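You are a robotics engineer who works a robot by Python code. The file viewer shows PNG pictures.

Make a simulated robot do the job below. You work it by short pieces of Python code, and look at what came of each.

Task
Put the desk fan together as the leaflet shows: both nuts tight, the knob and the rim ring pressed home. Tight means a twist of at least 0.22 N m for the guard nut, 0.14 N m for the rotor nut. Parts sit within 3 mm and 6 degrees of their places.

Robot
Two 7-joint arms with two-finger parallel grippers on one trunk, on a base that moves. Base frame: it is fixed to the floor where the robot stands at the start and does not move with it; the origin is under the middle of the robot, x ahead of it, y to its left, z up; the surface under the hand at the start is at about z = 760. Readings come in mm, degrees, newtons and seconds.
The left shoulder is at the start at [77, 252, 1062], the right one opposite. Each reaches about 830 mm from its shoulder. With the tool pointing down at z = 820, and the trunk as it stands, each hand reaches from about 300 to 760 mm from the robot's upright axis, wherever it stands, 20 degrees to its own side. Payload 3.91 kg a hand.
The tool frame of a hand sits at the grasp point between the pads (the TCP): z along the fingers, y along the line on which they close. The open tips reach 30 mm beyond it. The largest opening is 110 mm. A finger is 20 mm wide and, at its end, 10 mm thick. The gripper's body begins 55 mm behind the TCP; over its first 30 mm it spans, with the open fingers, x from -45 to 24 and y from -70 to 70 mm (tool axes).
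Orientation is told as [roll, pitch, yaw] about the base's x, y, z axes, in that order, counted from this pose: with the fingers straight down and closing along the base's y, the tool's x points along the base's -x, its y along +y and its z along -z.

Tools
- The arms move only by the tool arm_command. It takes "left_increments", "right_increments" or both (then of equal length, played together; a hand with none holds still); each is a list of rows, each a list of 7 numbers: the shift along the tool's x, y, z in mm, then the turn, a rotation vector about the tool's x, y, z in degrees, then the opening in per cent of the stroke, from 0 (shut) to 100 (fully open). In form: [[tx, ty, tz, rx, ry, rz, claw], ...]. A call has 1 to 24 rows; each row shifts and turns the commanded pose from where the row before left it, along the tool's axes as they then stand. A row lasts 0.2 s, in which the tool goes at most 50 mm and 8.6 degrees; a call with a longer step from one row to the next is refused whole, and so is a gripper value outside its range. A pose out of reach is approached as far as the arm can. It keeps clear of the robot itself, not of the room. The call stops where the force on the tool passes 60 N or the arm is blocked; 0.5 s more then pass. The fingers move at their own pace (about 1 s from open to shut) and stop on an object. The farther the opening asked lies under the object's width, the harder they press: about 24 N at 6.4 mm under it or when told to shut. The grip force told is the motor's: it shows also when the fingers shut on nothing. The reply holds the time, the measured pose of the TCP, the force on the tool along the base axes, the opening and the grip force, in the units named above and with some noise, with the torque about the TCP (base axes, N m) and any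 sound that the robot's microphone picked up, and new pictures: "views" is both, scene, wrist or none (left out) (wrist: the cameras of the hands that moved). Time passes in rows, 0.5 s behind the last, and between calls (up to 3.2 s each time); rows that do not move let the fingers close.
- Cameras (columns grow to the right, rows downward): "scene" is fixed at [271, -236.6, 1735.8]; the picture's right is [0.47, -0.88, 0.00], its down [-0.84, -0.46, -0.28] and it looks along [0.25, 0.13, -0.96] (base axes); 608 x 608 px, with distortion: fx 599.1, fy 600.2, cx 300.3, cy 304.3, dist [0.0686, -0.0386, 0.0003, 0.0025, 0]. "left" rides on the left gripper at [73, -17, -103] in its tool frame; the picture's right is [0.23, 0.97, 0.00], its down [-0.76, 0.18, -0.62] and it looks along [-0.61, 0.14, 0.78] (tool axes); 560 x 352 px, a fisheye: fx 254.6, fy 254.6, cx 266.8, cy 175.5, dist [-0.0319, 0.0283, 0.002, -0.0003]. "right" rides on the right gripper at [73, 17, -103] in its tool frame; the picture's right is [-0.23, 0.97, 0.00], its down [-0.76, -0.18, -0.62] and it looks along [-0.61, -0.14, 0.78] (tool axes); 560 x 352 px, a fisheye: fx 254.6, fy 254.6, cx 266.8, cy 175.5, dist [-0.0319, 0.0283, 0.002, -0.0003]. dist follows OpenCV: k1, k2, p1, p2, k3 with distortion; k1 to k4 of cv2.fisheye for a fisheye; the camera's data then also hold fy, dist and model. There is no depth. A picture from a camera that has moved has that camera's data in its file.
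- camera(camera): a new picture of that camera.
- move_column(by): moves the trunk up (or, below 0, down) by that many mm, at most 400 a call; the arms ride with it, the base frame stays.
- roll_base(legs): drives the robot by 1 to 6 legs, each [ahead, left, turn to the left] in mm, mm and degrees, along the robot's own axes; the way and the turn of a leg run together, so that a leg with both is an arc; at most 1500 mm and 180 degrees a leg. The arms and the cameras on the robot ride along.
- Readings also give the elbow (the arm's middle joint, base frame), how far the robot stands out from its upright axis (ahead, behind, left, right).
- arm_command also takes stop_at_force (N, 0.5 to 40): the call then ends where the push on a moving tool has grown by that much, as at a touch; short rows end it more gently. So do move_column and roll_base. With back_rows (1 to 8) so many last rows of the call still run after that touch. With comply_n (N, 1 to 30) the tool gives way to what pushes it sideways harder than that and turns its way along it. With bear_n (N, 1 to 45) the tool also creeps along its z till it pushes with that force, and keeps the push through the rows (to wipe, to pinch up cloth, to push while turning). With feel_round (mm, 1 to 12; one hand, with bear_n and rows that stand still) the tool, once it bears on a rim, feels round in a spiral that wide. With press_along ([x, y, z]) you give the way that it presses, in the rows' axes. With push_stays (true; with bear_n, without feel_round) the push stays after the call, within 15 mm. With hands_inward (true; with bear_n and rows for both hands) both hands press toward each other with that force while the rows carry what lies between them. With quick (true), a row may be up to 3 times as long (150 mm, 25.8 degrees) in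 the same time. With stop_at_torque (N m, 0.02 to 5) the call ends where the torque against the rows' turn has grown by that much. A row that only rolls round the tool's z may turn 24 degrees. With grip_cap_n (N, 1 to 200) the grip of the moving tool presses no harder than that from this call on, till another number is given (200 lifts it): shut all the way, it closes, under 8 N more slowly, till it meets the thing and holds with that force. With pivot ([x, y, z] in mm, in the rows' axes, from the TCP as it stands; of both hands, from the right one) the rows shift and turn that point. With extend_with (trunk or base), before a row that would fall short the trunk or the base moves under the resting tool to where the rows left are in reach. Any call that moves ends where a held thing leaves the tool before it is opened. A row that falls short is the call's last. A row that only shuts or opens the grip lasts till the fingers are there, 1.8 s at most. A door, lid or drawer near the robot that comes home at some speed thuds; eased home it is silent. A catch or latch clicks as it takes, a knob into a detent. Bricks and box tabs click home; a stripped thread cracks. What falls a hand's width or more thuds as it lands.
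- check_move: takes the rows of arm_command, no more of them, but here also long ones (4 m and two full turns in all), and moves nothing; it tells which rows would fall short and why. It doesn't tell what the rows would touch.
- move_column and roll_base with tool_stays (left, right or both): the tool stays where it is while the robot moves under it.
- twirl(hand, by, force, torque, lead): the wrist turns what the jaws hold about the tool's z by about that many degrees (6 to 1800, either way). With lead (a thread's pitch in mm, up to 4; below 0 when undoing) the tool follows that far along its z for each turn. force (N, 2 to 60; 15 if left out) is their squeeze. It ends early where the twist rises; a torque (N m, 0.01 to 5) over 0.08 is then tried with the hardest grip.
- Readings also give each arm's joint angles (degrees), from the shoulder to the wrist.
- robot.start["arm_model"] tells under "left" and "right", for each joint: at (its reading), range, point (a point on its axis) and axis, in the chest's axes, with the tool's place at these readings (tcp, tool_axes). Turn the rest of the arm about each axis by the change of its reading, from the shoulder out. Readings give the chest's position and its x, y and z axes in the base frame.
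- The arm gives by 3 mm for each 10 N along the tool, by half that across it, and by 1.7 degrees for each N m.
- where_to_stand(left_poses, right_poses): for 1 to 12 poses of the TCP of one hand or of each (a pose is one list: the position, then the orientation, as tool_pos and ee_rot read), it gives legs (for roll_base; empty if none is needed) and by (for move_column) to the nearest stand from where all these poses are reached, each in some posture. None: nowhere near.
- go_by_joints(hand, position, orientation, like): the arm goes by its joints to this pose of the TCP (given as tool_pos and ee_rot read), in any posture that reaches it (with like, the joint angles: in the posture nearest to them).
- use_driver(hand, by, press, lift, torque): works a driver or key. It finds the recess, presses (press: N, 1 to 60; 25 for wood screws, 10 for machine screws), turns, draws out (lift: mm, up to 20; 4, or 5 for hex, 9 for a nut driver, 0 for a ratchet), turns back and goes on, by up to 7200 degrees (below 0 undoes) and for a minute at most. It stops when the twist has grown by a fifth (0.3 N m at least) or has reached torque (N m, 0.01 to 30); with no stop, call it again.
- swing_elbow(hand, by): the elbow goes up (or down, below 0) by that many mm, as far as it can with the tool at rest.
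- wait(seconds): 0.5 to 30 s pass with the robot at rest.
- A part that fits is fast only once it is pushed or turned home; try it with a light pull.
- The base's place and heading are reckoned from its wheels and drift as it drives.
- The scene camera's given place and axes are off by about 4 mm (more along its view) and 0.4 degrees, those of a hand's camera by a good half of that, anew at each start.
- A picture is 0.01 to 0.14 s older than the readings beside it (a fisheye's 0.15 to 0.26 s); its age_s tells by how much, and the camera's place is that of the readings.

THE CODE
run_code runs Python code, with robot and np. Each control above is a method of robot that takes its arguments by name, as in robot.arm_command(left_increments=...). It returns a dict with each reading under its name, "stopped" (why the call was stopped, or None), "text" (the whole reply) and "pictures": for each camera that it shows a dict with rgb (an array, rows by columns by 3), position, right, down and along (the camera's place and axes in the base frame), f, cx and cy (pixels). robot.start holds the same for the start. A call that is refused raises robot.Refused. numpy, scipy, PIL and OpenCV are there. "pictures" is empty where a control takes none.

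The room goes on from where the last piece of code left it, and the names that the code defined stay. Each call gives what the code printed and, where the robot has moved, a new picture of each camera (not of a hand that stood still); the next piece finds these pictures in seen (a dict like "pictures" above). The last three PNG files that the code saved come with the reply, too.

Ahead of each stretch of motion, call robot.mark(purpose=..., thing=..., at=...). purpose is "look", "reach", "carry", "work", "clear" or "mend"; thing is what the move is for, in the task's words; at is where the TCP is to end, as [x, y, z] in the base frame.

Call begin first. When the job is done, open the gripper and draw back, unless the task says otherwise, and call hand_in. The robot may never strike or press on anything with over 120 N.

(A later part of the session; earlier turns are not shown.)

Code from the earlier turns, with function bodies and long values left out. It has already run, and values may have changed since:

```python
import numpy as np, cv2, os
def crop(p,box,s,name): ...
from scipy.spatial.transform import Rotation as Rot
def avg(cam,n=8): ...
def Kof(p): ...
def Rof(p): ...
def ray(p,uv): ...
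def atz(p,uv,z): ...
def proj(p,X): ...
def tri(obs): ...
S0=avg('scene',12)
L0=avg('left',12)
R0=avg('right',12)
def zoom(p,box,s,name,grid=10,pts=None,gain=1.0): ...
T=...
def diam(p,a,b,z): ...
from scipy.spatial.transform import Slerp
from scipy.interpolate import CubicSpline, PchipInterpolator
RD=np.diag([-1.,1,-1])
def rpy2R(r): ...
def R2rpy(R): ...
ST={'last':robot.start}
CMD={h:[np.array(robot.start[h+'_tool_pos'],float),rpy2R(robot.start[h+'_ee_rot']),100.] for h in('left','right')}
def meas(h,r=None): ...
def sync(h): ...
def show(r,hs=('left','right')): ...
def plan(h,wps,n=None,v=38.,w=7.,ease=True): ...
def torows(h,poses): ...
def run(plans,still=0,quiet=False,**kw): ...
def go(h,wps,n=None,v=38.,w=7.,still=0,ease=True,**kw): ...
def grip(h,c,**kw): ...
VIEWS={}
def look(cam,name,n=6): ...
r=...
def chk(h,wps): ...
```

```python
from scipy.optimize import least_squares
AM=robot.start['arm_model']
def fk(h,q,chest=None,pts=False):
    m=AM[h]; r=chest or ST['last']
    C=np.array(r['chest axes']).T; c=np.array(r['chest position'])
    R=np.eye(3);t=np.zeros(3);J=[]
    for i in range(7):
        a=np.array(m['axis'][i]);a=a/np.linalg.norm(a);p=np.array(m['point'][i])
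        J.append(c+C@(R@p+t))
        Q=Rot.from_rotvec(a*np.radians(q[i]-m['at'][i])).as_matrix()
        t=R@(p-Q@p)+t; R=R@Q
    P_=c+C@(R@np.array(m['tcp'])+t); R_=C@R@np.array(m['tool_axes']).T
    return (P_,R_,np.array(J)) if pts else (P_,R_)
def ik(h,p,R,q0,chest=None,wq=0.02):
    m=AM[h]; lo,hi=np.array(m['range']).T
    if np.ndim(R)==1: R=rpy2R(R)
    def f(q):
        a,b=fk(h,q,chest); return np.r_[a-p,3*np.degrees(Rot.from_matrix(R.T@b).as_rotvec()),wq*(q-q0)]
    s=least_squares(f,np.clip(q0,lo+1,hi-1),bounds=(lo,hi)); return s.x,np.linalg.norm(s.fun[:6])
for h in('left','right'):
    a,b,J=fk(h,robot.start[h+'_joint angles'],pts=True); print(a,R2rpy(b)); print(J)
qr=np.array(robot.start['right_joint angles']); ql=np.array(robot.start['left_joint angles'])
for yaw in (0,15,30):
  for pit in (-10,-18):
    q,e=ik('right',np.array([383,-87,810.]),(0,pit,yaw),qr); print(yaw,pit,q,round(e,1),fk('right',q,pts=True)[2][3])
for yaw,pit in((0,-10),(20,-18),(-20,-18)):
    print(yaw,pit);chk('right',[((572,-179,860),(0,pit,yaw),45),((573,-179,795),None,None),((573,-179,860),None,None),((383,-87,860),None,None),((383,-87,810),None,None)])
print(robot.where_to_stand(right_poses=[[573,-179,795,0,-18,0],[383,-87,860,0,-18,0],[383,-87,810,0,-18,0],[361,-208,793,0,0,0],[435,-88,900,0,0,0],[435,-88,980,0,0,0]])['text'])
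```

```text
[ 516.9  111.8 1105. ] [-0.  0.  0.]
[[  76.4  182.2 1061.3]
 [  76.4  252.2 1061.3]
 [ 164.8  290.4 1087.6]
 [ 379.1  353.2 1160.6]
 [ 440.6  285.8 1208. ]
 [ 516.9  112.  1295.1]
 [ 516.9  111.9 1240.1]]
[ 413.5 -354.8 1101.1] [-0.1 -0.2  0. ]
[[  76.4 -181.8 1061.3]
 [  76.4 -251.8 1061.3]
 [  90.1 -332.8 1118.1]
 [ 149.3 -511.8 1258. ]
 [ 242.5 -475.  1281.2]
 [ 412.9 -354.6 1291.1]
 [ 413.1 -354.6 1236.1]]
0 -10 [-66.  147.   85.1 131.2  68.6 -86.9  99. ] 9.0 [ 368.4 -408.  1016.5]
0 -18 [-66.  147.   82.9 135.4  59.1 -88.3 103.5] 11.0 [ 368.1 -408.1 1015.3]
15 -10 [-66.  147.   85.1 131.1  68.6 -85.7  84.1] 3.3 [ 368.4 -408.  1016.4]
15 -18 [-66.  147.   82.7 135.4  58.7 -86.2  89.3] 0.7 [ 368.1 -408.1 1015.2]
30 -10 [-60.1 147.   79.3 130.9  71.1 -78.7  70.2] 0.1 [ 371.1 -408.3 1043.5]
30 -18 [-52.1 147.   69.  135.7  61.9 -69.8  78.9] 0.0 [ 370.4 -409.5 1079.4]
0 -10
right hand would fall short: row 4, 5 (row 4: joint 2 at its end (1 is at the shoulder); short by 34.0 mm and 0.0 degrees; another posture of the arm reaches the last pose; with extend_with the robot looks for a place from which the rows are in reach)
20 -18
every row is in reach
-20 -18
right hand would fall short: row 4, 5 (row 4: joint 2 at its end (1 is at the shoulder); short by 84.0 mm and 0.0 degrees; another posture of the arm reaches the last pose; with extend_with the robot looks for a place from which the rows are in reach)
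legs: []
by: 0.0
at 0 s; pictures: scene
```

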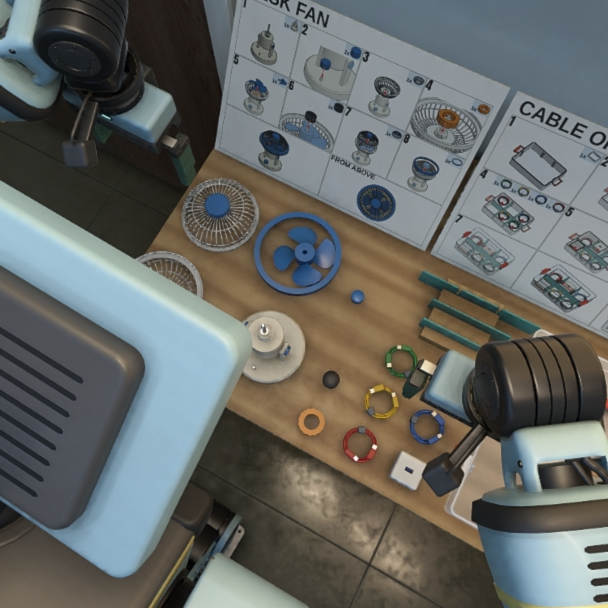

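```python
rng=np.random.default_rng(0)
def fam(h,p,r,n=60):
    lo,hi=np.array(AM[h]['range']).T; S=[]
    for i in range(n):
        q,e=ik(h,np.array(p,float),r,rng.uniform(lo,hi),wq=0.001)
        if e<0.5:
            J=fk(h,q,pts=True)[2]; S.append((q,J[3],np.min(np.minimum(q-lo,hi-q))))
    S.sort(key=lambda s:(np.sign(s[0][5]),s[0][1]))
    last=None
    print(h,p,r)
    for q,el,m in S:
        if last is None or np.abs(q-last).max()>18: print('   ',np.round(q),'elbow',np.round(el),'margin',round(m)); last=q
fam('right',(383,-87,810),(0,-18,0))
fam('right',(573,-179,795),(0,-18,0))
fam('right',(435,-88,900),(0,0,0))
fam('right',(435,-88,980),(0,0,0))
fam('left',(435,-25,920),(0,0,0))
fam('left',(435,-88,980),(0,0,0))
fam('left',(428,175,810),(0,0,0))
```

```text
right (383, -87, 810) (0, -18, 0)
    [ 162.    1. -142.  134.   68.  -39.  133.] elbow [ 346. -240. 1258.] margin 5
    [ 145.   18. -127.  134.   68.  -62.  120.] elbow [ 382. -330. 1172.] margin 10
    [  83.   26.  -68.  134.   45. -115.   87.] elbow [ 326. -373.  875.] margin 0
    [ 120.   29. -103.  134.   62.  -86.  108.] elbow [ 382. -385. 1045.] margin 10
    [  93.   29.  -77.  134.   51. -108.   94.] elbow [ 347. -386.  918.] margin 7
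    [115.  30. -98. 134.  60. -91. 106.] elbow [ 378. -390. 1018.] margin 10
    [ 151.   13. -132.  134. -112.   54.  -56.] elbow [ 374. -304. 1204.] margin 10
    [ 133.   24. -116.  134. -115.   75.  -66.] elbow [ 387. -365. 1109.] margin 10
    [  83.   26.  -68.  134. -135.  115.  -93.] elbow [ 326. -373.  875.] margin 0
    [ 122.   28. -105.  134. -118.   85.  -71.] elbow [ 383. -384. 1052.] margin 10
    [ 100.   30.  -84.  134. -126.  102.  -81.] elbow [ 359. -391.  951.] margin 10
right (573, -179, 795) (0, -18, 0)
    [  63.  -23.    8.  101.  -26. -110.  -13.] elbow [ 259. -126.  811.] margin 0
    [  64.    2.  -14.  101.    5. -114.   15.] elbow [ 277. -254.  794.] margin 1
    [  71.   18.  -31.  101.   27. -109.   35.] elbow [ 297. -340.  826.] margin 6
    [ 91.  35. -63. 101.  51. -92.  56.] elbow [ 330. -421.  924.] margin 23
    [ 131.   35. -117.  101.   75.  -61.   72.] elbow [ 363. -421. 1093.] margin 30
    [ 98.  37. -73. 101.  56. -87.  60.] elbow [ 337. -431.  954.] margin 28
    [-44. 147.  57. 101.  77. -56.  73.] elbow [ 365. -412. 1113.] margin 0
    [ 63. -23.   8. 101. 154. 110. 167.] elbow [ 259. -126.  811.] margin 0
    [ 151.   19. -147.  101.  -89.   36. -104.] elbow [ 370. -347. 1190.] margin 0
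    [  73.   21.  -36.  101. -148.  107. -141.] elbow [ 303. -357.  839.] margin 8
    [ 130.   35. -116.  101. -106.   61. -108.] elbow [ 362. -423. 1088.] margin 31
    [ -44.  147.   57.  101. -103.   56. -106.] elbow [ 365. -412. 1113.] margin 0
right (435, -88, 900) (0, 0, 0)
    [ 170.   10. -140.  115.  132.  -46.   65.] elbow [ 316. -290. 1291.] margin 0
    [ 102.   24.  -62.  115.   80. -115.   84.] elbow [ 376. -364.  965.] margin 0
    [ 150.   25. -116.  115.  108.  -69.   81.] elbow [ 360. -369. 1194.] margin 20
    [ 109.   27.  -70.  115.   85. -108.   85.] elbow [ 380. -378.  999.] margin 7
    [132.  30. -96. 115.  97. -85.  85.] elbow [ 376. -390. 1111.] margin 29
    [ 170.   10. -140.  115.  -48.   46. -115.] elbow [ 316. -290. 1291.] margin 0
    [ 102.   24.  -62.  115. -100.  115.  -96.] elbow [ 376. -364.  965.] margin 0
    [ 150.   25. -116.  115.  -72.   69.  -99.] elbow [ 360. -369. 1193.] margin 20
    [112.  28. -74. 115. -93. 104. -95.] elbow [ 381. -383. 1017.] margin 11
right (435, -88, 980) (0, 0, 0)
    [ 116.   24.  -63.  112.   94. -115.   87.] elbow [ 390. -364. 1039.] margin 0
    [ 151.   28. -104.  112.  114.  -81.   79.] elbow [ 349. -382. 1204.] margin 19
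    [ 170.   20. -126.  112.  -50.   64. -112.] elbow [ 305. -342. 1287.] margin 0
    [116.  24. -63. 112. -86. 115. -93.] elbow [ 390. -364. 1039.] margin 0
    [142.  29. -93. 112. -72.  90. -98.] elbow [ 365. -388. 1161.] margin 25
left (435, -25, 920) (0, 0, 0)
    [ 170.   -6. -134.  101.  146.  -50.   65.] elbow [ 313.  194. 1290.] margin 0
    [ 107.    5.  -65.  100.   78. -115.   89.] elbow [402. 256. 986.] margin 0
    [ 170.   -6. -134.  101.  -34.   50. -115.] elbow [ 313.  194. 1290.] margin 0
    [ 107.    5.  -65.  101. -102.  115.  -91.] elbow [402. 256. 986.] margin 0
    [ 146.    8. -108.  101.  -68.   73.  -94.] elbow [ 385.  269. 1189.] margin 24
    [118.   9. -77. 101. -92. 103. -89.] elbow [ 409.  275. 1041.] margin 12
    [ 142.    9. -103.  101.  -72.   77.  -93.] elbow [ 392.  275. 1170.] margin 28
    [122.  10. -82. 101. -88.  98. -89.] elbow [ 409.  280. 1066.] margin 17
left (435, -88, 980) (0, 0, 0)
    [ 170.  -11. -125.   87.  148.  -63.   66.] elbow [ 306.  166. 1288.] margin 0
    [ 117.   -6.  -65.   87.   83. -115.   90.] elbow [ 405.  192. 1044.] margin 0
    [146.  -1. -97.  87. 114. -84.  85.] elbow [ 383.  216. 1190.] margin 22
    [117.  -6. -65.  87. -97. 115. -90.] elbow [ 405.  192. 1044.] margin 0
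    [135.  -1. -85.  87. -78.  95. -91.] elbow [ 400.  217. 1136.] margin 20
left (428, 175, 810) (0, 0, 0)
    [ 158.   23. -147.  122.  105.  -41.   74.] elbow [ 343.  369. 1225.] margin 0
    [  79.   36.  -51.  122.   65. -115.   68.] elbow [297. 428. 882.] margin 0
    [ 145.   36. -129.  122.   94.  -59.   78.] elbow [ 344.  429. 1155.] margin 18
    [  93.   42.  -67.  122.   73. -103.   73.] elbow [313. 455. 941.] margin 12
    [ 131.   43. -112.  122.   87.  -73.   78.] elbow [ 339.  457. 1090.] margin 22
    [ 97.  43. -72. 122.  75. -99.  74.] elbow [317. 460. 959.] margin 16
    [118.  45. -97. 122.  83. -83.  77.] elbow [ 333.  466. 1041.] margin 22
    [-50. 137.  69. 122.  87. -74.  78.] elbow [ 339.  457. 1088.] margin 10
    [-31. 147.  46. 122.  96. -55.  78.] elbow [ 345.  415. 1175.] margin 0
    [ 153.   30. -139.  122.  -81.   50. -103.] elbow [ 345.  401. 1193.] margin 8
    [  79.   36.  -51.  122. -115.  115. -112.] elbow [297. 428. 882.] margin 0
    [  98.   44.  -73.  122. -105.   98. -106.] elbow [318. 461. 963.] margin 17
    [ 123.   44. -102.  122.  -96.   80. -102.] elbow [ 335.  464. 1057.] margin 22
    [ 104.   45.  -81.  122. -103.   94. -104.] elbow [323. 465. 986.] margin 21
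    [ -64.  135.   86.  122.  -98.   85. -103.] elbow [ 331.  467. 1031.] margin 2
    [ -31.  147.   46.  122.  -84.   55. -102.] elbow [ 345.  415. 1175.] margin 0
at 0 s; pictures: none, as the robot has not moved
```

```python
tgt=np.array([500,-215,930.])
for q0 in ([125,42,-100,115,85,-70,72],[110,45,-85,115,85,-80,72]):
    q1,e=ik('right',tgt,(0,-18,0),np.array(q0,float)); print(q1,e)
    for s in np.linspace(0,1,9):
        a,b,J=fk('right',qr+(q1-qr)*s,pts=True); print('  ',a,R2rpy(b),J[3])
```

```text
[136.9  50.8 -98.2 120.5  82.6 -81.8  70.4] 0.0017132786102018295
   [ 413.5 -354.8 1101.1] [-0.1 -0.2  0. ] [ 149.3 -511.8 1258. ]
   [ 399.4 -423.4 1079.9] [  4.1  -3.5 -13.3] [ 101.6 -545.8 1218.1]
   [ 392.  -458.7 1038.9] [ 10.   -3.7 -22.3] [  78.2 -569.8 1163.9]
   [ 400.4 -457.4  991.3] [ 15.3  -2.1 -26.3] [  82.5 -582.6 1107.5]
   [ 422.9 -423.6  951.6] [ 18.8  -1.  -25.6] [ 112.5 -583.9 1061.4]
   [ 450.3 -367.9  928. ] [ 19.6  -1.8 -21.4] [ 160.9 -574.1 1036. ]
   [ 473.5 -304.8  920.1] [ 17.1  -5.2 -15.1] [ 216.5 -554.1 1037. ]
   [ 488.8 -249.6  922.2] [ 10.6 -10.8  -7.9] [ 267.6 -525.8 1065.1]
   [ 500. -215.  930.] [  0. -18.  -0.] [ 303.2 -491.  1116. ]
[123.2  50.8 -81.9 120.5  78.1 -90.9  68.9] 0.0018091218306734626
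   [ 413.5 -354.8 1101.1] [-0.1 -0.2  0. ] [ 149.3 -511.8 1258. ]
   [ 399.5 -421.7 1080.2] [  3.   -3.1 -12.2] [ 106.  -545.3 1218.2]
   [ 390.9 -458.7 1041.2] [  7.5  -3.4 -20.7] [  83.7 -569.1 1165.6]
   [ 396.1 -463.1  994.9] [ 11.6  -2.3 -24.8] [  85.9 -582.2 1109.9]
   [ 415.1 -437.3  954.1] [ 14.5  -1.4 -24.7] [ 111.5 -584.1 1061.3]
   [ 441.8 -388.9  927.4] [ 15.3  -2.1 -21.3] [ 155.4 -574.8 1028.9]
   [ 467.7 -328.3  917. ] [ 13.6  -5.2 -15.6] [ 209.5 -555.3 1018.7]
   [ 487.3 -266.8  919.6] [  8.6 -10.7  -8.4] [ 264.  -526.8 1032.8]
   [ 500. -215.  930.] [  0. -18.  -0.] [ 309.5 -491.  1069.4]
at 0 s; pictures: none, as the robot has not moved
```

```python
VIEWS['S0']=S0;VIEWS['L0']=L0;VIEWS['R0']=R0
for k,c in(('S0','scene'),('L0','left'),('R0','right')):
    VIEWS[k]['cam']=c
    if c!='scene': VIEWS[k]['tcp'],VIEWS[k]['tR']=meas(c,robot.start)
def look(cam,name,n=6):
    ims=[]
    for i in range(n):
        r=robot.camera(camera=cam); p=r['pictures'][cam]; ims.append(p['rgb'].astype(float))
    p=dict(p); p['rgb']=np.clip(np.mean(ims,0),0,255).astype(np.uint8); p['cam']=cam
    p['st']={h:meas(h) for h in('left','right')}; p['cmd']={h:list(CMD[h]) for h in CMD}
    if cam!='scene': p['tcp'],p['tR']=meas(cam); p['w']=ST['last'][cam+'_gripper_width']
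    VIEWS[name]=p; return p
robot.mark(purpose='reach',thing='knob',at=[574,-179,795])
r=robot.go_by_joints(hand='right',position=[500,-200,925],orientation=[0,-18,0],like=[128,45,-92,120,78,-84,70]); show(r,('right',))
CMD['right'][0]=np.array([500,-200,925.]);CMD['right'][1]=rpy2R((0,-18,0))
p=look('right','R1'); print(p['tR'].T@(p['position']-p['tcp']), np.round(p['tR'].T@Rof(p),4)*1000)
zoom(p,(0,0,560,352),2.4,'a.png',grid=50)
```

```text
t 5.0 stopped: None
  right [ 500.6 -198.2  927.9] [  0.1 -18.3  -0.1] F [ 0.3 -0.6  1.6] T [-0.01, 0.09, 0.02] w 110.2 g 0.1 q [129.  49. -88. 120.  80. -88.  72.]
[  71.3   16.9 -103.2] [[-224.7 -762.5 -606.7]
 [ 974.4 -176.1 -139.6]
 [  -0.4 -622.6  782.6]]
at 5 s; pictures: scene, right, a.png
```

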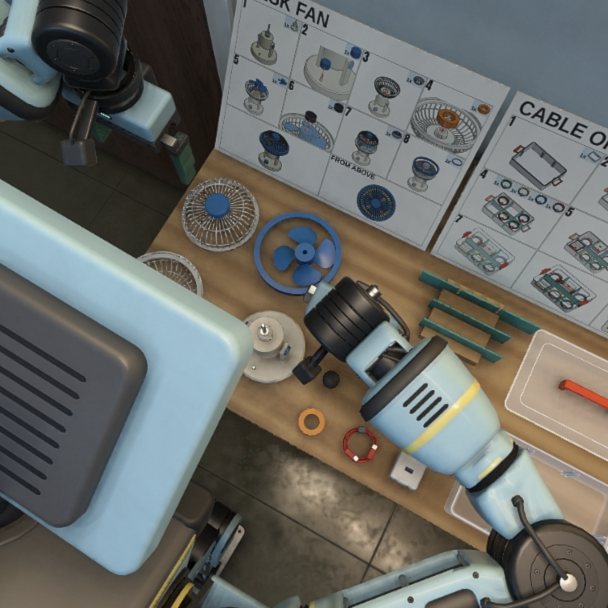

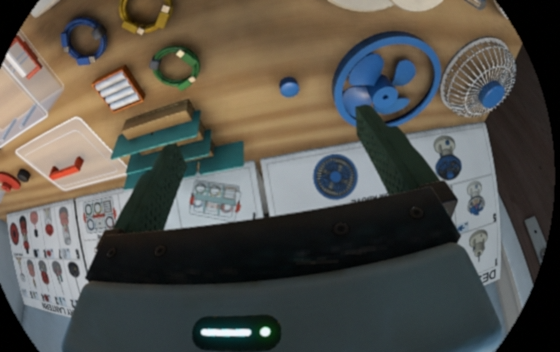

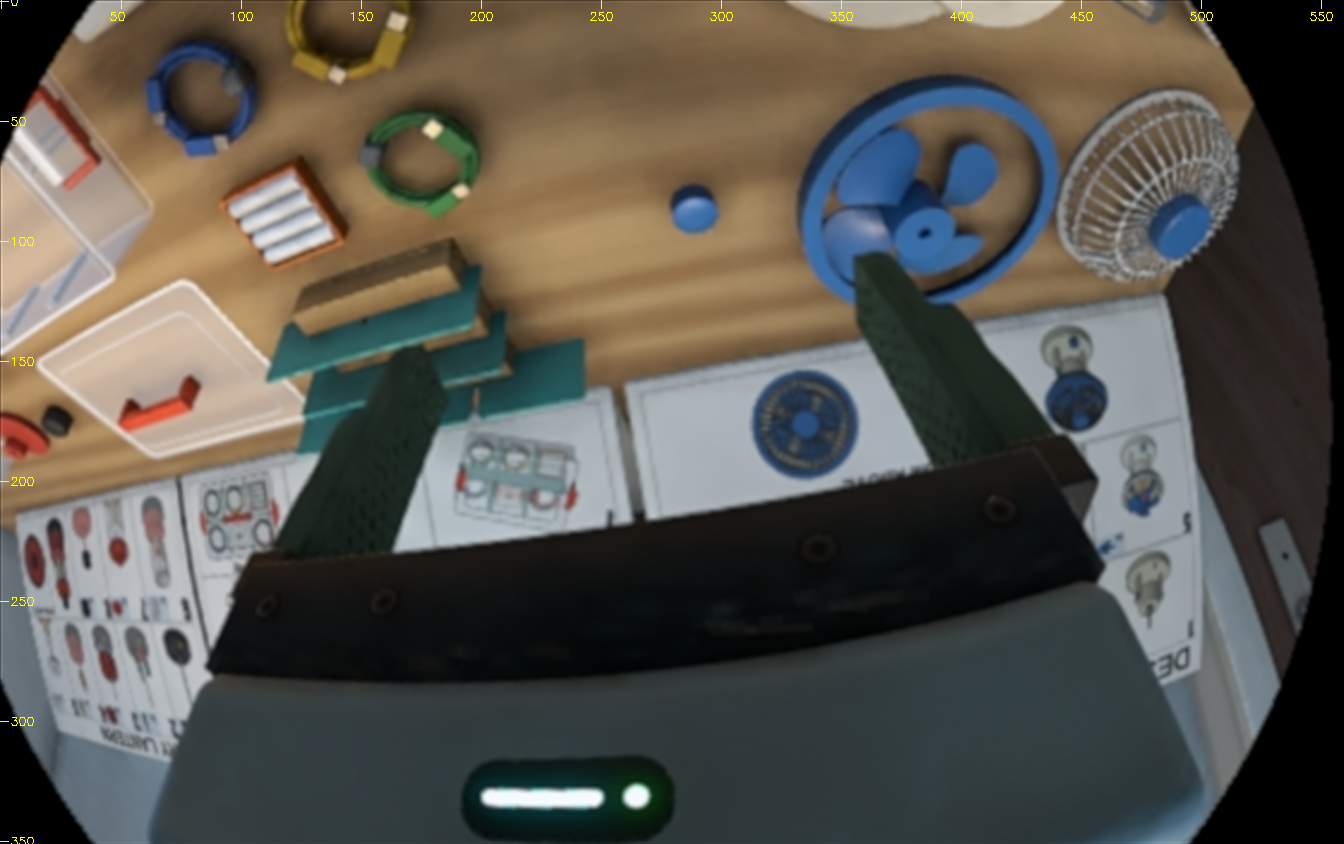

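```python
R1=VIEWS['R1']
zoom(R1,(265,20,525,140),5,'a.png')
def toolpts(p,X): return p['tcp']+np.array(X,float)@p['tR'].T
fp=[[x,s*(55+t),z] for s in(-1,1) for x in(-10,0,10) for t in(0,10) for z in(30,15,0,-15,-30)]
zoom(R1,(330,90,440,200),8,'b.png',pts=proj(R1,toolpts(R1,fp)),gain=2.0)
zoom(R1,(110,130,220,240),8,'c.png',pts=proj(R1,toolpts(R1,fp)),gain=2.0)
```

```text
at 5 s; pictures: a.png, b.png, c.png
```

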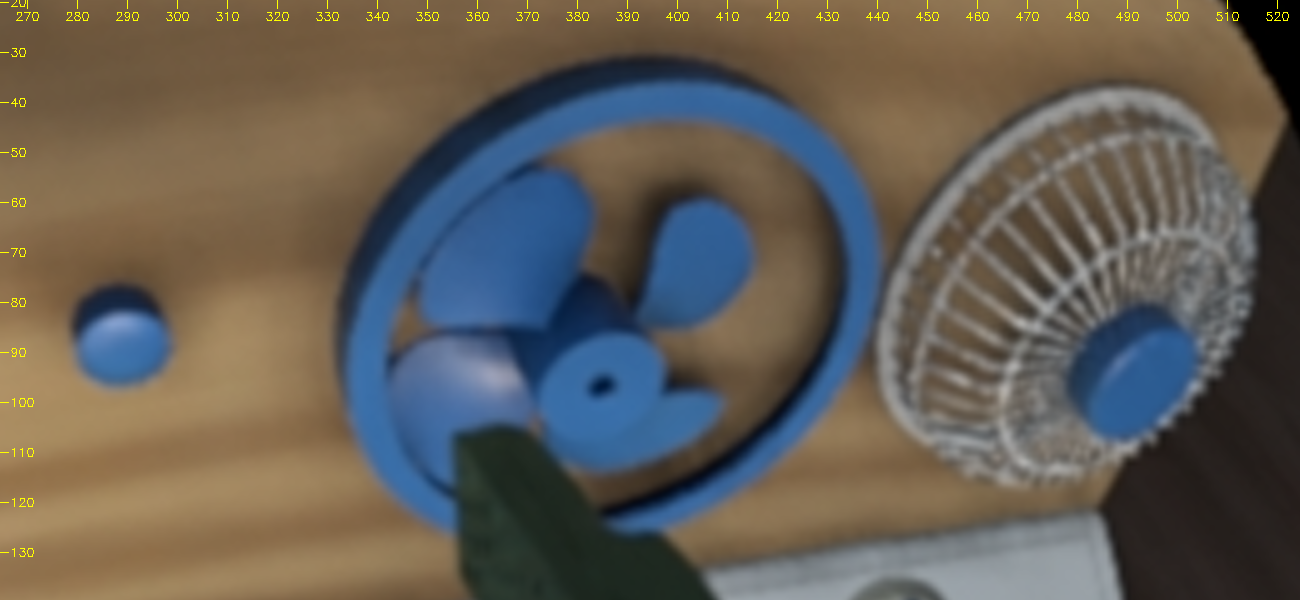

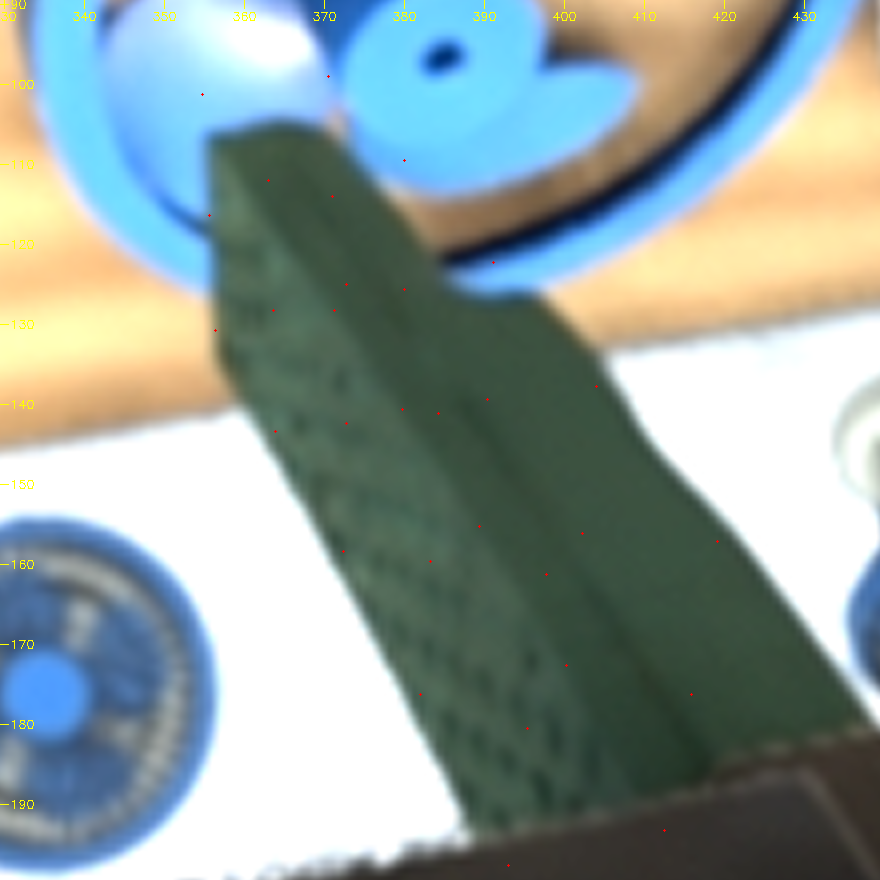

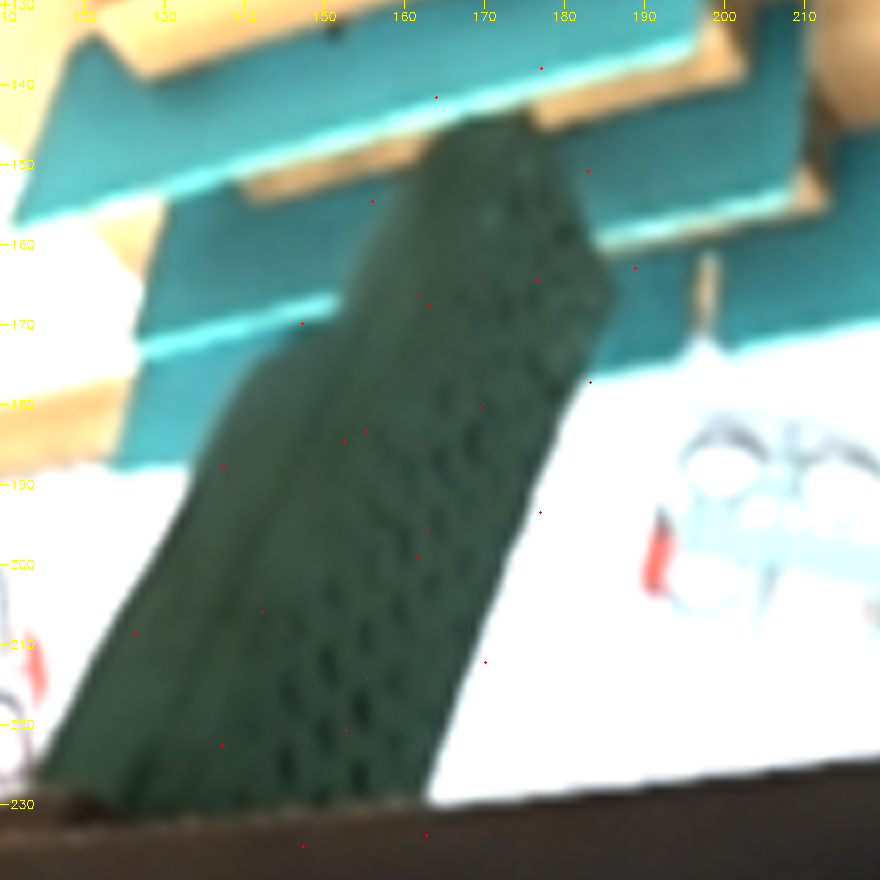

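```python
print(tri([(S0,(357.5,295.8)),(R1,(289.3,89))]),tri([(S0,(304.4,251.7)),(R1,(384.8,96.6))]))
sync('right')
r=go('right',[((574,-179,830),(0,-18,0),38)])
p=look('right','R2'); print(p['tR'].T@(p['position']-p['tcp']))
zoom(p,(180,40,380,200),6,'a.png')
```

```text
(array([ 581.7, -178. ,  770.1]), [0.6, 0.6]) (array([603.6, -64.6, 785.5]), [0.4, 0.4])
t 6.7 stopped: None
  right [ 572.3 -181.7  827. ] [ -0.2 -17.5   0.1] F [ 0.9 -0.6 -0.5] T [0.0, 0.0, 0.04] w 42.3 g 0.1 q [118.  39. -94. 102.  69. -77.  66.]
  > right joints allow a turn about the tool's z of: [110.0, -240.0]
[  71.8   19.4 -102.3]
at 7 s; pictures: scene, right, a.png
```

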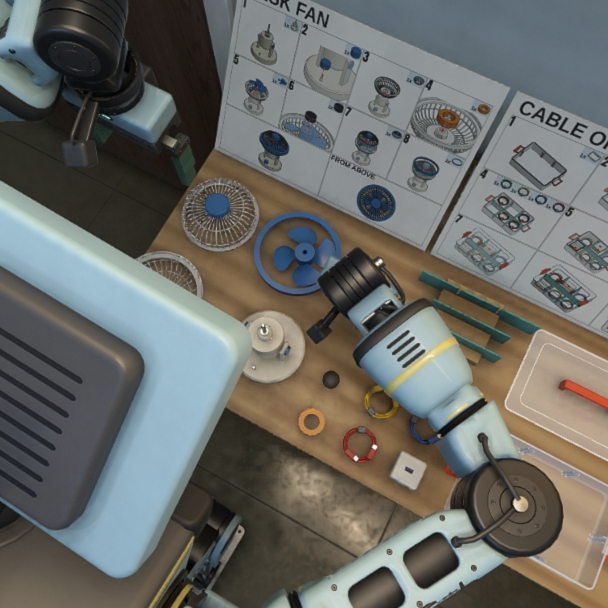

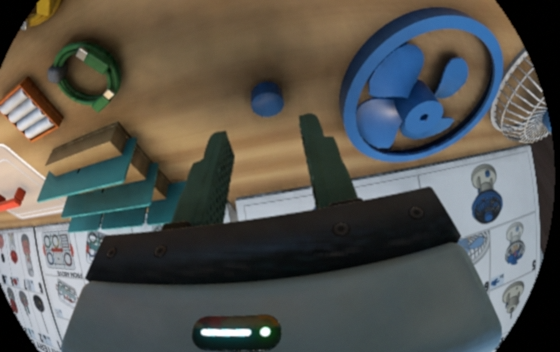

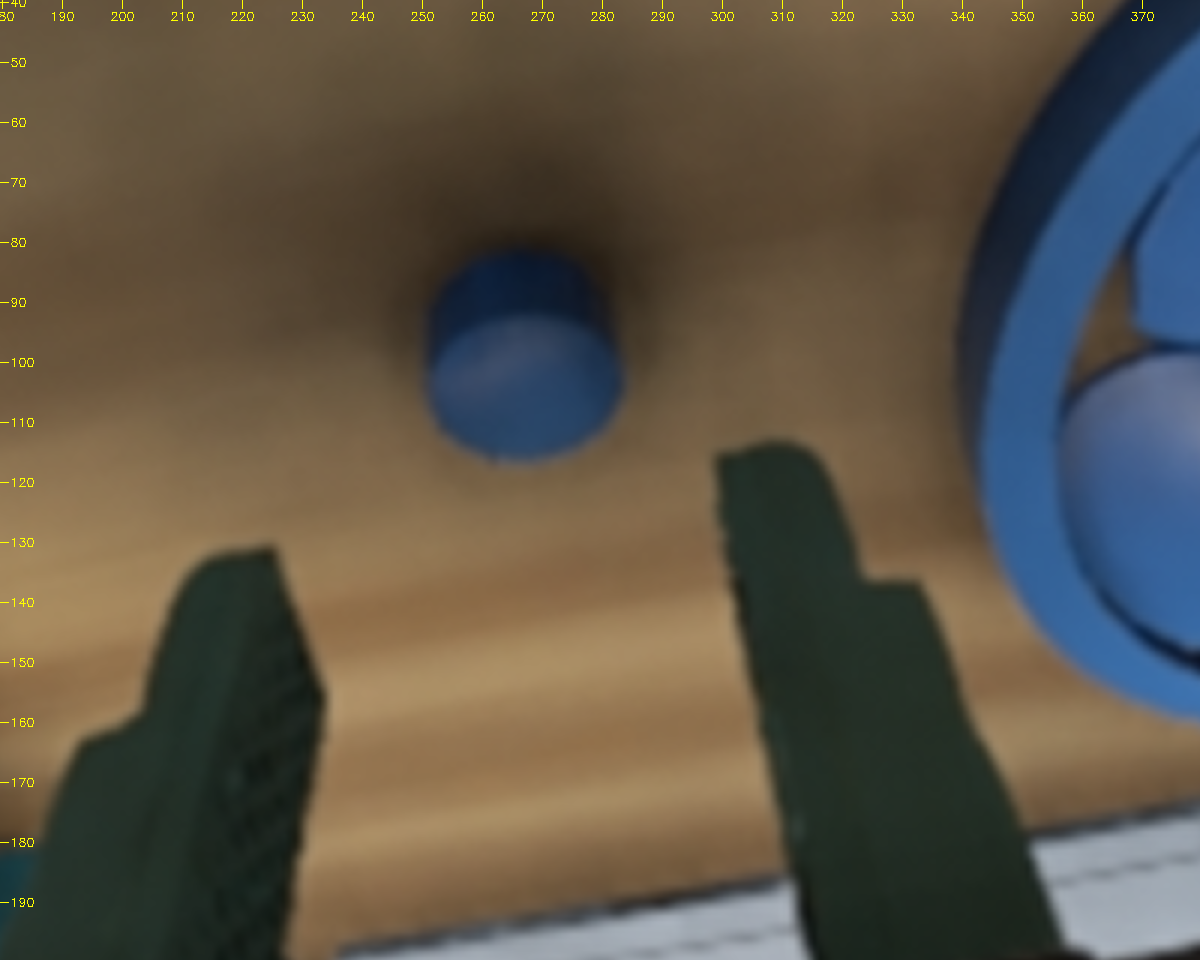

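```python
np.set_printoptions(precision=2,suppress=True,linewidth=160)
def mount(h):
    s=1 if h=='right' else -1; a=np.radians(13.1)*s; t=np.radians(38.6)
    rt=np.array([-np.sin(a),np.cos(a),0]); rad=np.array([np.cos(a),np.sin(a),0])
    al=-np.sin(t)*rad+np.cos(t)*np.array([0,0,1.]); dn=np.cross(al,rt)
    return np.array([73.,17*s,-103]),np.array([rt,dn,al]).T
def camtcp(p,h=None):
    o,M=mount(h or p['cam']); R=Rof(p)@M.T; return np.array(p['position'])-R@o,R
for k in('R0','L0','R1','R2'):
    p=VIEWS[k]; a,b=camtcp(p); print(k,a,R2rpy(b),'| read',p['tcp'],R2rpy(p['tR']))
print(ST['last']['text'])
print(fk('right',ST['last']['right_joint angles'])[0])
```

```text
R0 [ 415.64 -353.62 1101.53] [ 0.   -0.03 -0.01] | read [ 414.2 -354.9 1101.9] [ 0.  -0.1  0. ]
L0 [ 516.9   112.25 1106.18] [-0.07  0.   -0.02] | read [ 517.   110.8 1106.4] [0.  0.1 0. ]
R1 [ 502.05 -198.07  928.45] [  0.11 -18.21   0.02] | read [ 500.6 -198.2  927.9] [  0.1 -18.3  -0.1]
R2 [ 573.64 -179.13  826.56] [ -0.15 -17.44   0.14] | read [ 572.3 -181.7  827. ] [ -0.2 -17.5   0.1]
clock: 6.7
left_tool_pos: [516.1, 111.9, 1106.2]
left_ee_rot: [0.0, 0.0, 0.0]
left_force: [-0.2, -0.1, -0.3]
left_ft_torque: [0.0, -0.01, 0.01]
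left_gripper_width: 109.8
left_grip_force: 0.0
left_joint angles: [138.8, 22.5, -72.9, 83.5, 103.9, -114.4, 66.3]
left_elbow: [376.9, 351.4, 1162.8]
right_tool_pos: [572.3, -181.7, 827.0]
right_ee_rot: [-0.2, -17.5, 0.1]
right_force: [0.9, -0.6, -0.5]
right_ft_torque: [0.0, 0.0, 0.04]
right_gripper_width: 42.3
right_grip_force: 0.1
right_joint angles: [117.8, 39.4, -93.7, 102.4, 69.3, -77.0, 65.9]
right_elbow: [350.7, -439.5, 1039.0]
right joints allow a turn about the tool's z of: [110.0, -240.0]
trunk travel left (down, up): [-325.0, 189.0]
robot x, y, heading: [0.3, 3.2, 0.2]
stands out: [598.0, 311.0, 428.0, 507.0]
chest position: [59.6, 0.2, 1072.9]
chest axes: [[0.8461, 0.0, -0.533], [0.0, 1.0, 0.0], [0.533, 0.0, 0.8461]]
[ 572.18 -180.65  825.24]
at 7 s; pictures: none, as the robot has not moved
```

```python
def toolray(p,uv,h=None):
    o,M=mount(h or p['cam']); d=ray(p,uv)@Rof(p)@M.T; return o,d
def aty(p,uv,y):
    o,d=toolray(p,uv); return o+d*((y-o[1])/d[:,1])[:,None]
def atx(p,uv,x):
    o,d=toolray(p,uv); return o+d*((x-o[0])/d[:,0])[:,None]
R2=VIEWS['R2']
print(atx(R2,[(299,115.5),(225.5,131),(323.3,136.5),(332.7,136.7)],10),atx(R2,[(234,156)],-10))
print(atx(R1,[(355.2,106.2),(175.5,143)],10),atx(R1,[(356.3,134.5),(186.7,165.5)],-10))
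print(aty(R1,[(355.2,106.2),(356.3,134.5),(388.5,193.5)],55),aty(R1,[(175.5,143),(186.7,165.5),(162.8,229.5)],-55))
zoom(L0,(95,95,195,195),9,'a.png',gain=2)
zoom(L0,(330,130,430,230),9,'b.png',gain=2.5)
zoom(R2,(330,0,520,170),6,'c.png',gain=1.3)
```

```text
[[ 10.    20.89  26.72]
 [ 10.   -22.34  26.54]
 [ 10.    29.67  -0.28]
 [ 10.    33.91  -1.92]] [[-10.   -23.63  29.58]]
[[ 10.    53.87  26.46]
 [ 10.   -56.09  27.09]] [[-10.    54.05  28.06]
 [-10.   -57.7   30.27]]
[[  8.06  55.    30.44]
 [-12.13  55.    31.42]
 [-11.26  55.   -24.28]] [[ 10.94 -55.    25.15]
 [ -7.   -55.    25.46]
 [ -7.08 -55.   -28.11]]
at 7 s; pictures: a.png, b.png, c.png
```

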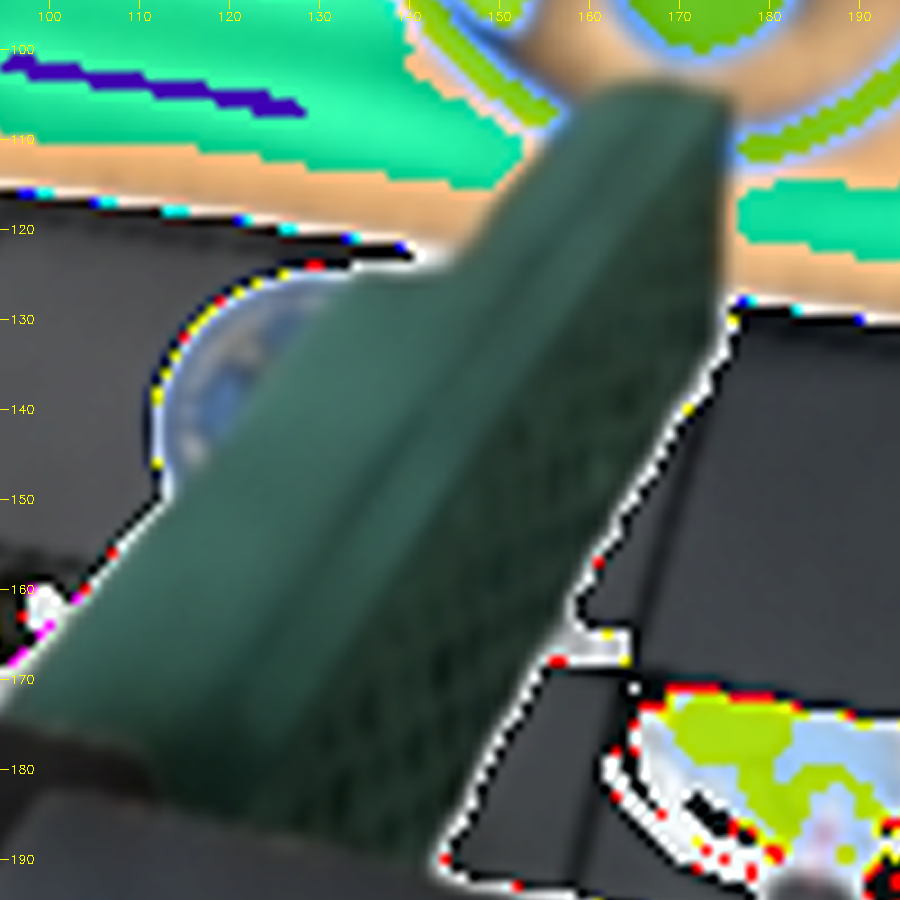

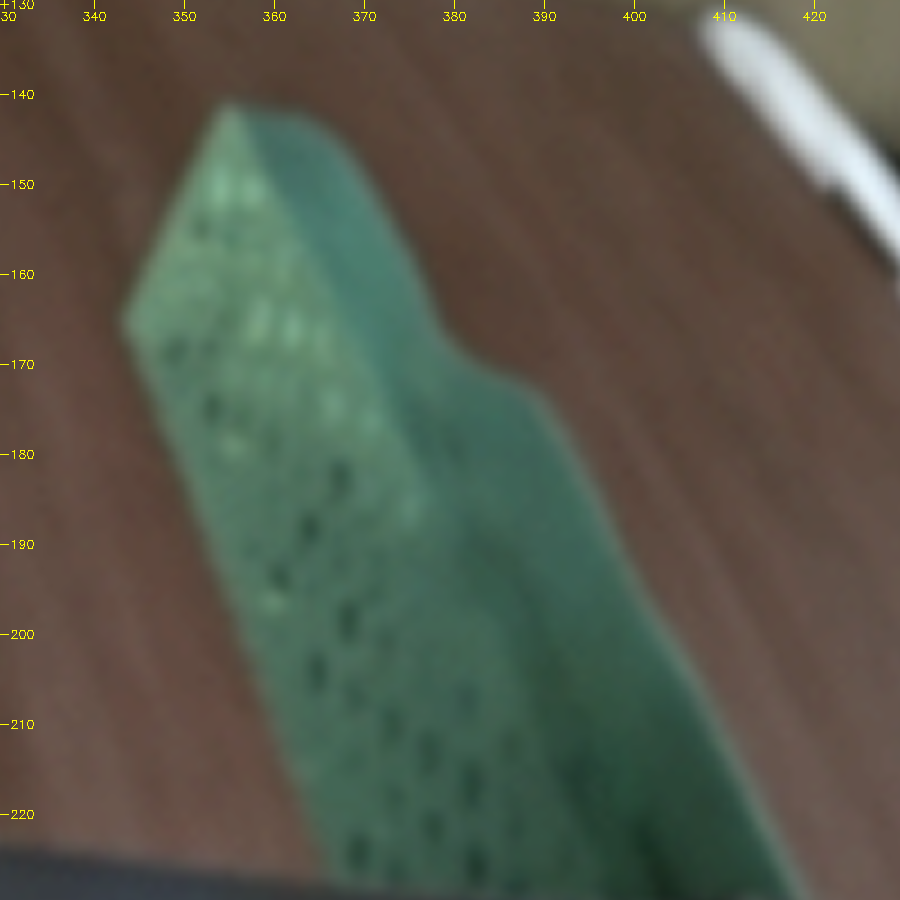

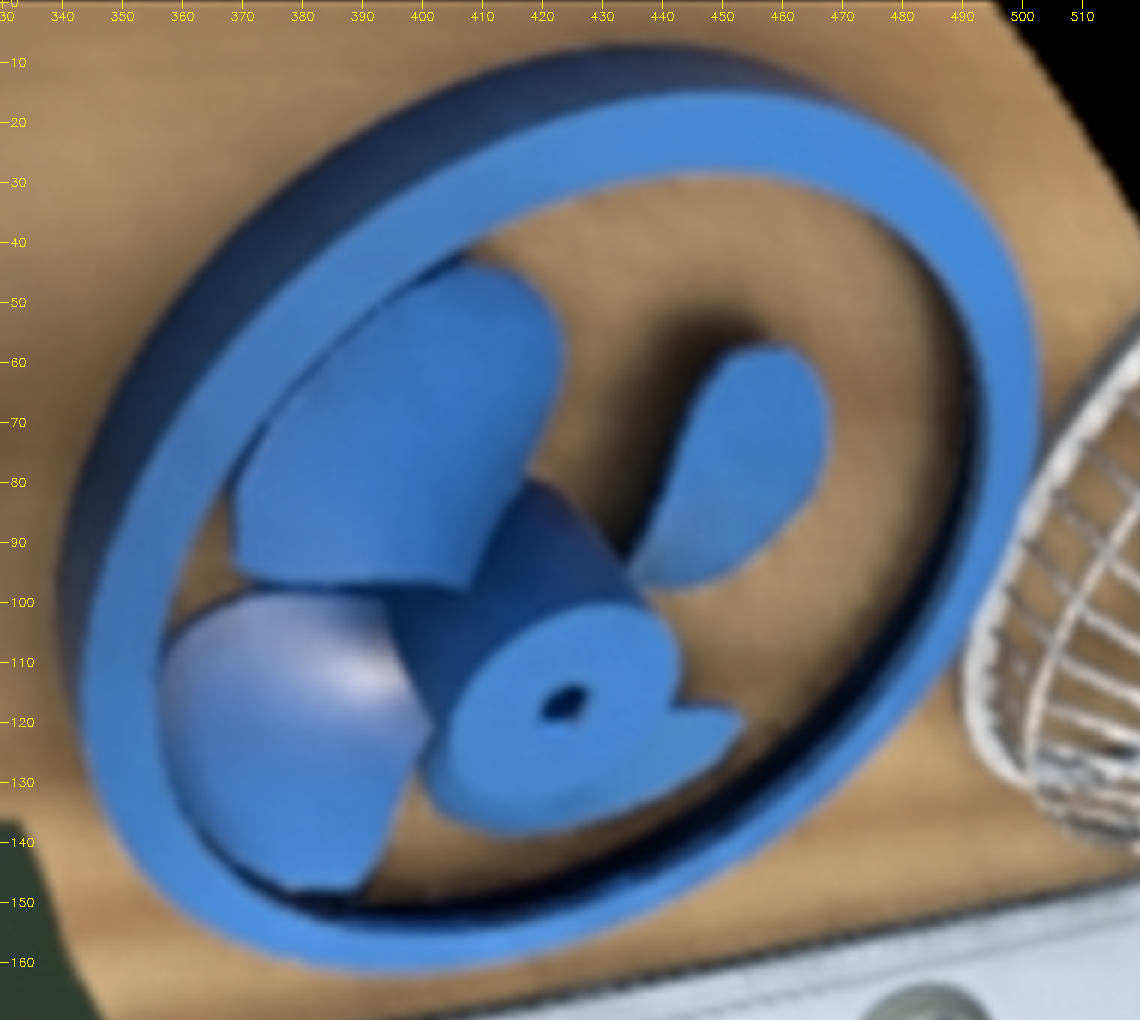

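```python
from scipy.ndimage import map_coordinates, gaussian_filter
_z=zoom
def zoom(p,box,s,name,grid=10,pts=None,gain=1.0): return _z(p,box,s,name,grid,pts,float(gain))
DEL={'scene':np.zeros(6),'left':np.zeros(6),'right':np.zeros(6)}; VD={}
def cor(p,d=None,e=None):
    if isinstance(p,str):
        if e is None: e=VD.get(p)
        p=VIEWS[p]
    d=DEL[p['cam']] if d is None else d
    if e is not None: d=d+e
    R=Rof(p); q=dict(p); q['position']=np.array(p['position'])+R@d[:3]
    M=R@Rot.from_rotvec(np.radians(d[3:])).as_matrix(); q['right'],q['down'],q['along']=M.T; return q
def circ(c,a=None,n=72):
    a=np.radians(np.arange(n)*360/n if a is None else np.array(a,float)); return np.c_[c[0]+c[3]*np.cos(a),c[1]+c[3]*np.sin(a),np.full(len(a),c[2])]
def edges(p,c,arcs=None,W=2.5,thr=6,step=1.5,mask=None,sign=0,ch=None,Rm=None):
    im=p['rgb'].astype(float)
    L=np.linalg.norm(np.diff(proj(p,circ(c)),axis=0),axis=1).sum(); n=int(max(16,L/step)); a=np.arange(n)*360/n
    if arcs:
        k=np.zeros(n,bool)
        for lo,hi in arcs: k|=((a-lo)%360)<=(hi-lo)
        a=a[k]
    u=proj(p,circ(c,a)); t=proj(p,circ(c,a+0.5))-u; t/=np.linalg.norm(t,axis=1)[:,None]; nn=np.c_[t[:,1],-t[:,0]]
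    c2=np.array(c,float);c2[3]+=0.2; o=proj(p,circ(c2,a))-u; nn*=np.sign((nn*o).sum(1))[:,None]
    s=np.arange(-W-0.5,W+0.51,0.25); out=[]
    for ui,ni in zip(u,nn):
        q=ui+s[:,None]*ni
        if q[:,0].min()<1 or q[:,1].min()<1 or q[:,0].max()>im.shape[1]-2 or q[:,1].max()>im.shape[0]-2: continue
        if mask is not None and not mask(ui): continue
        if 'spl' not in p or p['spl'][0] is not p['rgb']:
            from scipy.ndimage import spline_filter
            p['spl']=(p['rgb'],[spline_filter(im[...,j]) for j in range(3)])
        pr=np.array([map_coordinates(p['spl'][1][j],[q[:,1],q[:,0]],order=3,prefilter=False) for j in range(3)]).T
        dv=pr[4:]-pr[:-4]
        g=np.linalg.norm(dv,axis=1) if ch is None else dv@np.array(ch,float)
        i=int(np.argmax(g))
        if g[i]<thr or i==0 or i==len(g)-1: continue
        dd=0.5*(g[i-1]-g[i+1])/(g[i-1]-2*g[i]+g[i+1]); out.append(ui+(s[2+i]+dd*0.25)*ni)
    return np.array(out).reshape(-1,2)
def cres(p,c,uv):
    X=np.atleast_2d(atz(p,uv,c[2])); a=np.degrees(np.arctan2(X[:,1]-c[1],X[:,0]-c[0]))
    u=proj(p,circ(c,a)); t=proj(p,circ(c,a+0.5))-u; t/=np.linalg.norm(t,axis=1)[:,None]
    return (uv-u)[:,0]*t[:,1]-(uv-u)[:,1]*t[:,0]
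# parameters: name->value ; circles refer to names
PAR=dict(kx=581.,ky=-178.5,kz=772.,kr=11.,tz=759.,gx=603.,gy=-51.5,gz=772.,gro=75.,gri=65.,hx=603.5,hy=-65.,hz=786.,hr=17.,cx=601.5,cy=102.5,cz=807.,cr=21.,
 bx=435.,by=-87.5,mz=860.,mr=27.5,bz=774.,br=59.,ox=361.,oy=-207.5,oz=774.,oro=21.,ori=12.5)
CIR={'ktop':('kx','ky','kz','kr'),'kbot':('kx','ky','tz','kr'),'gto':('gx','gy','gz','gro'),'gti':('gx','gy','gz','gri'),'gbo':('gx','gy','tz','gro'),'hub':('hx','hy','hz','hr'),'cap':('cx','cy','cz','cr'),
 'motor':('bx','by','mz','mr'),'base':('bx','by','bz','br'),'oto':('ox','oy','oz','oro'),'oti':('ox','oy','oz','ori')}
def C(n,P_=None): P_=P_ or PAR; return np.array([P_[k] for k in CIR[n]])
def over(v,names,box,s,fn,gain=1.2): 
    p=cor(v); zoom(p,box,s,fn,pts=[proj(p,circ(C(n) if isinstance(n,str) else n)) for n in names],gain=gain)
over('R2',list(CIR),(240,0,520,170),4.5,'a.png'); over('R1',list(CIR),(265,0,525,140),5,'b.png'); over('R0',list(CIR),(320,0,530,170),6,'c.png')
```

```text
at 7 s; pictures: a.png, b.png, c.png
```

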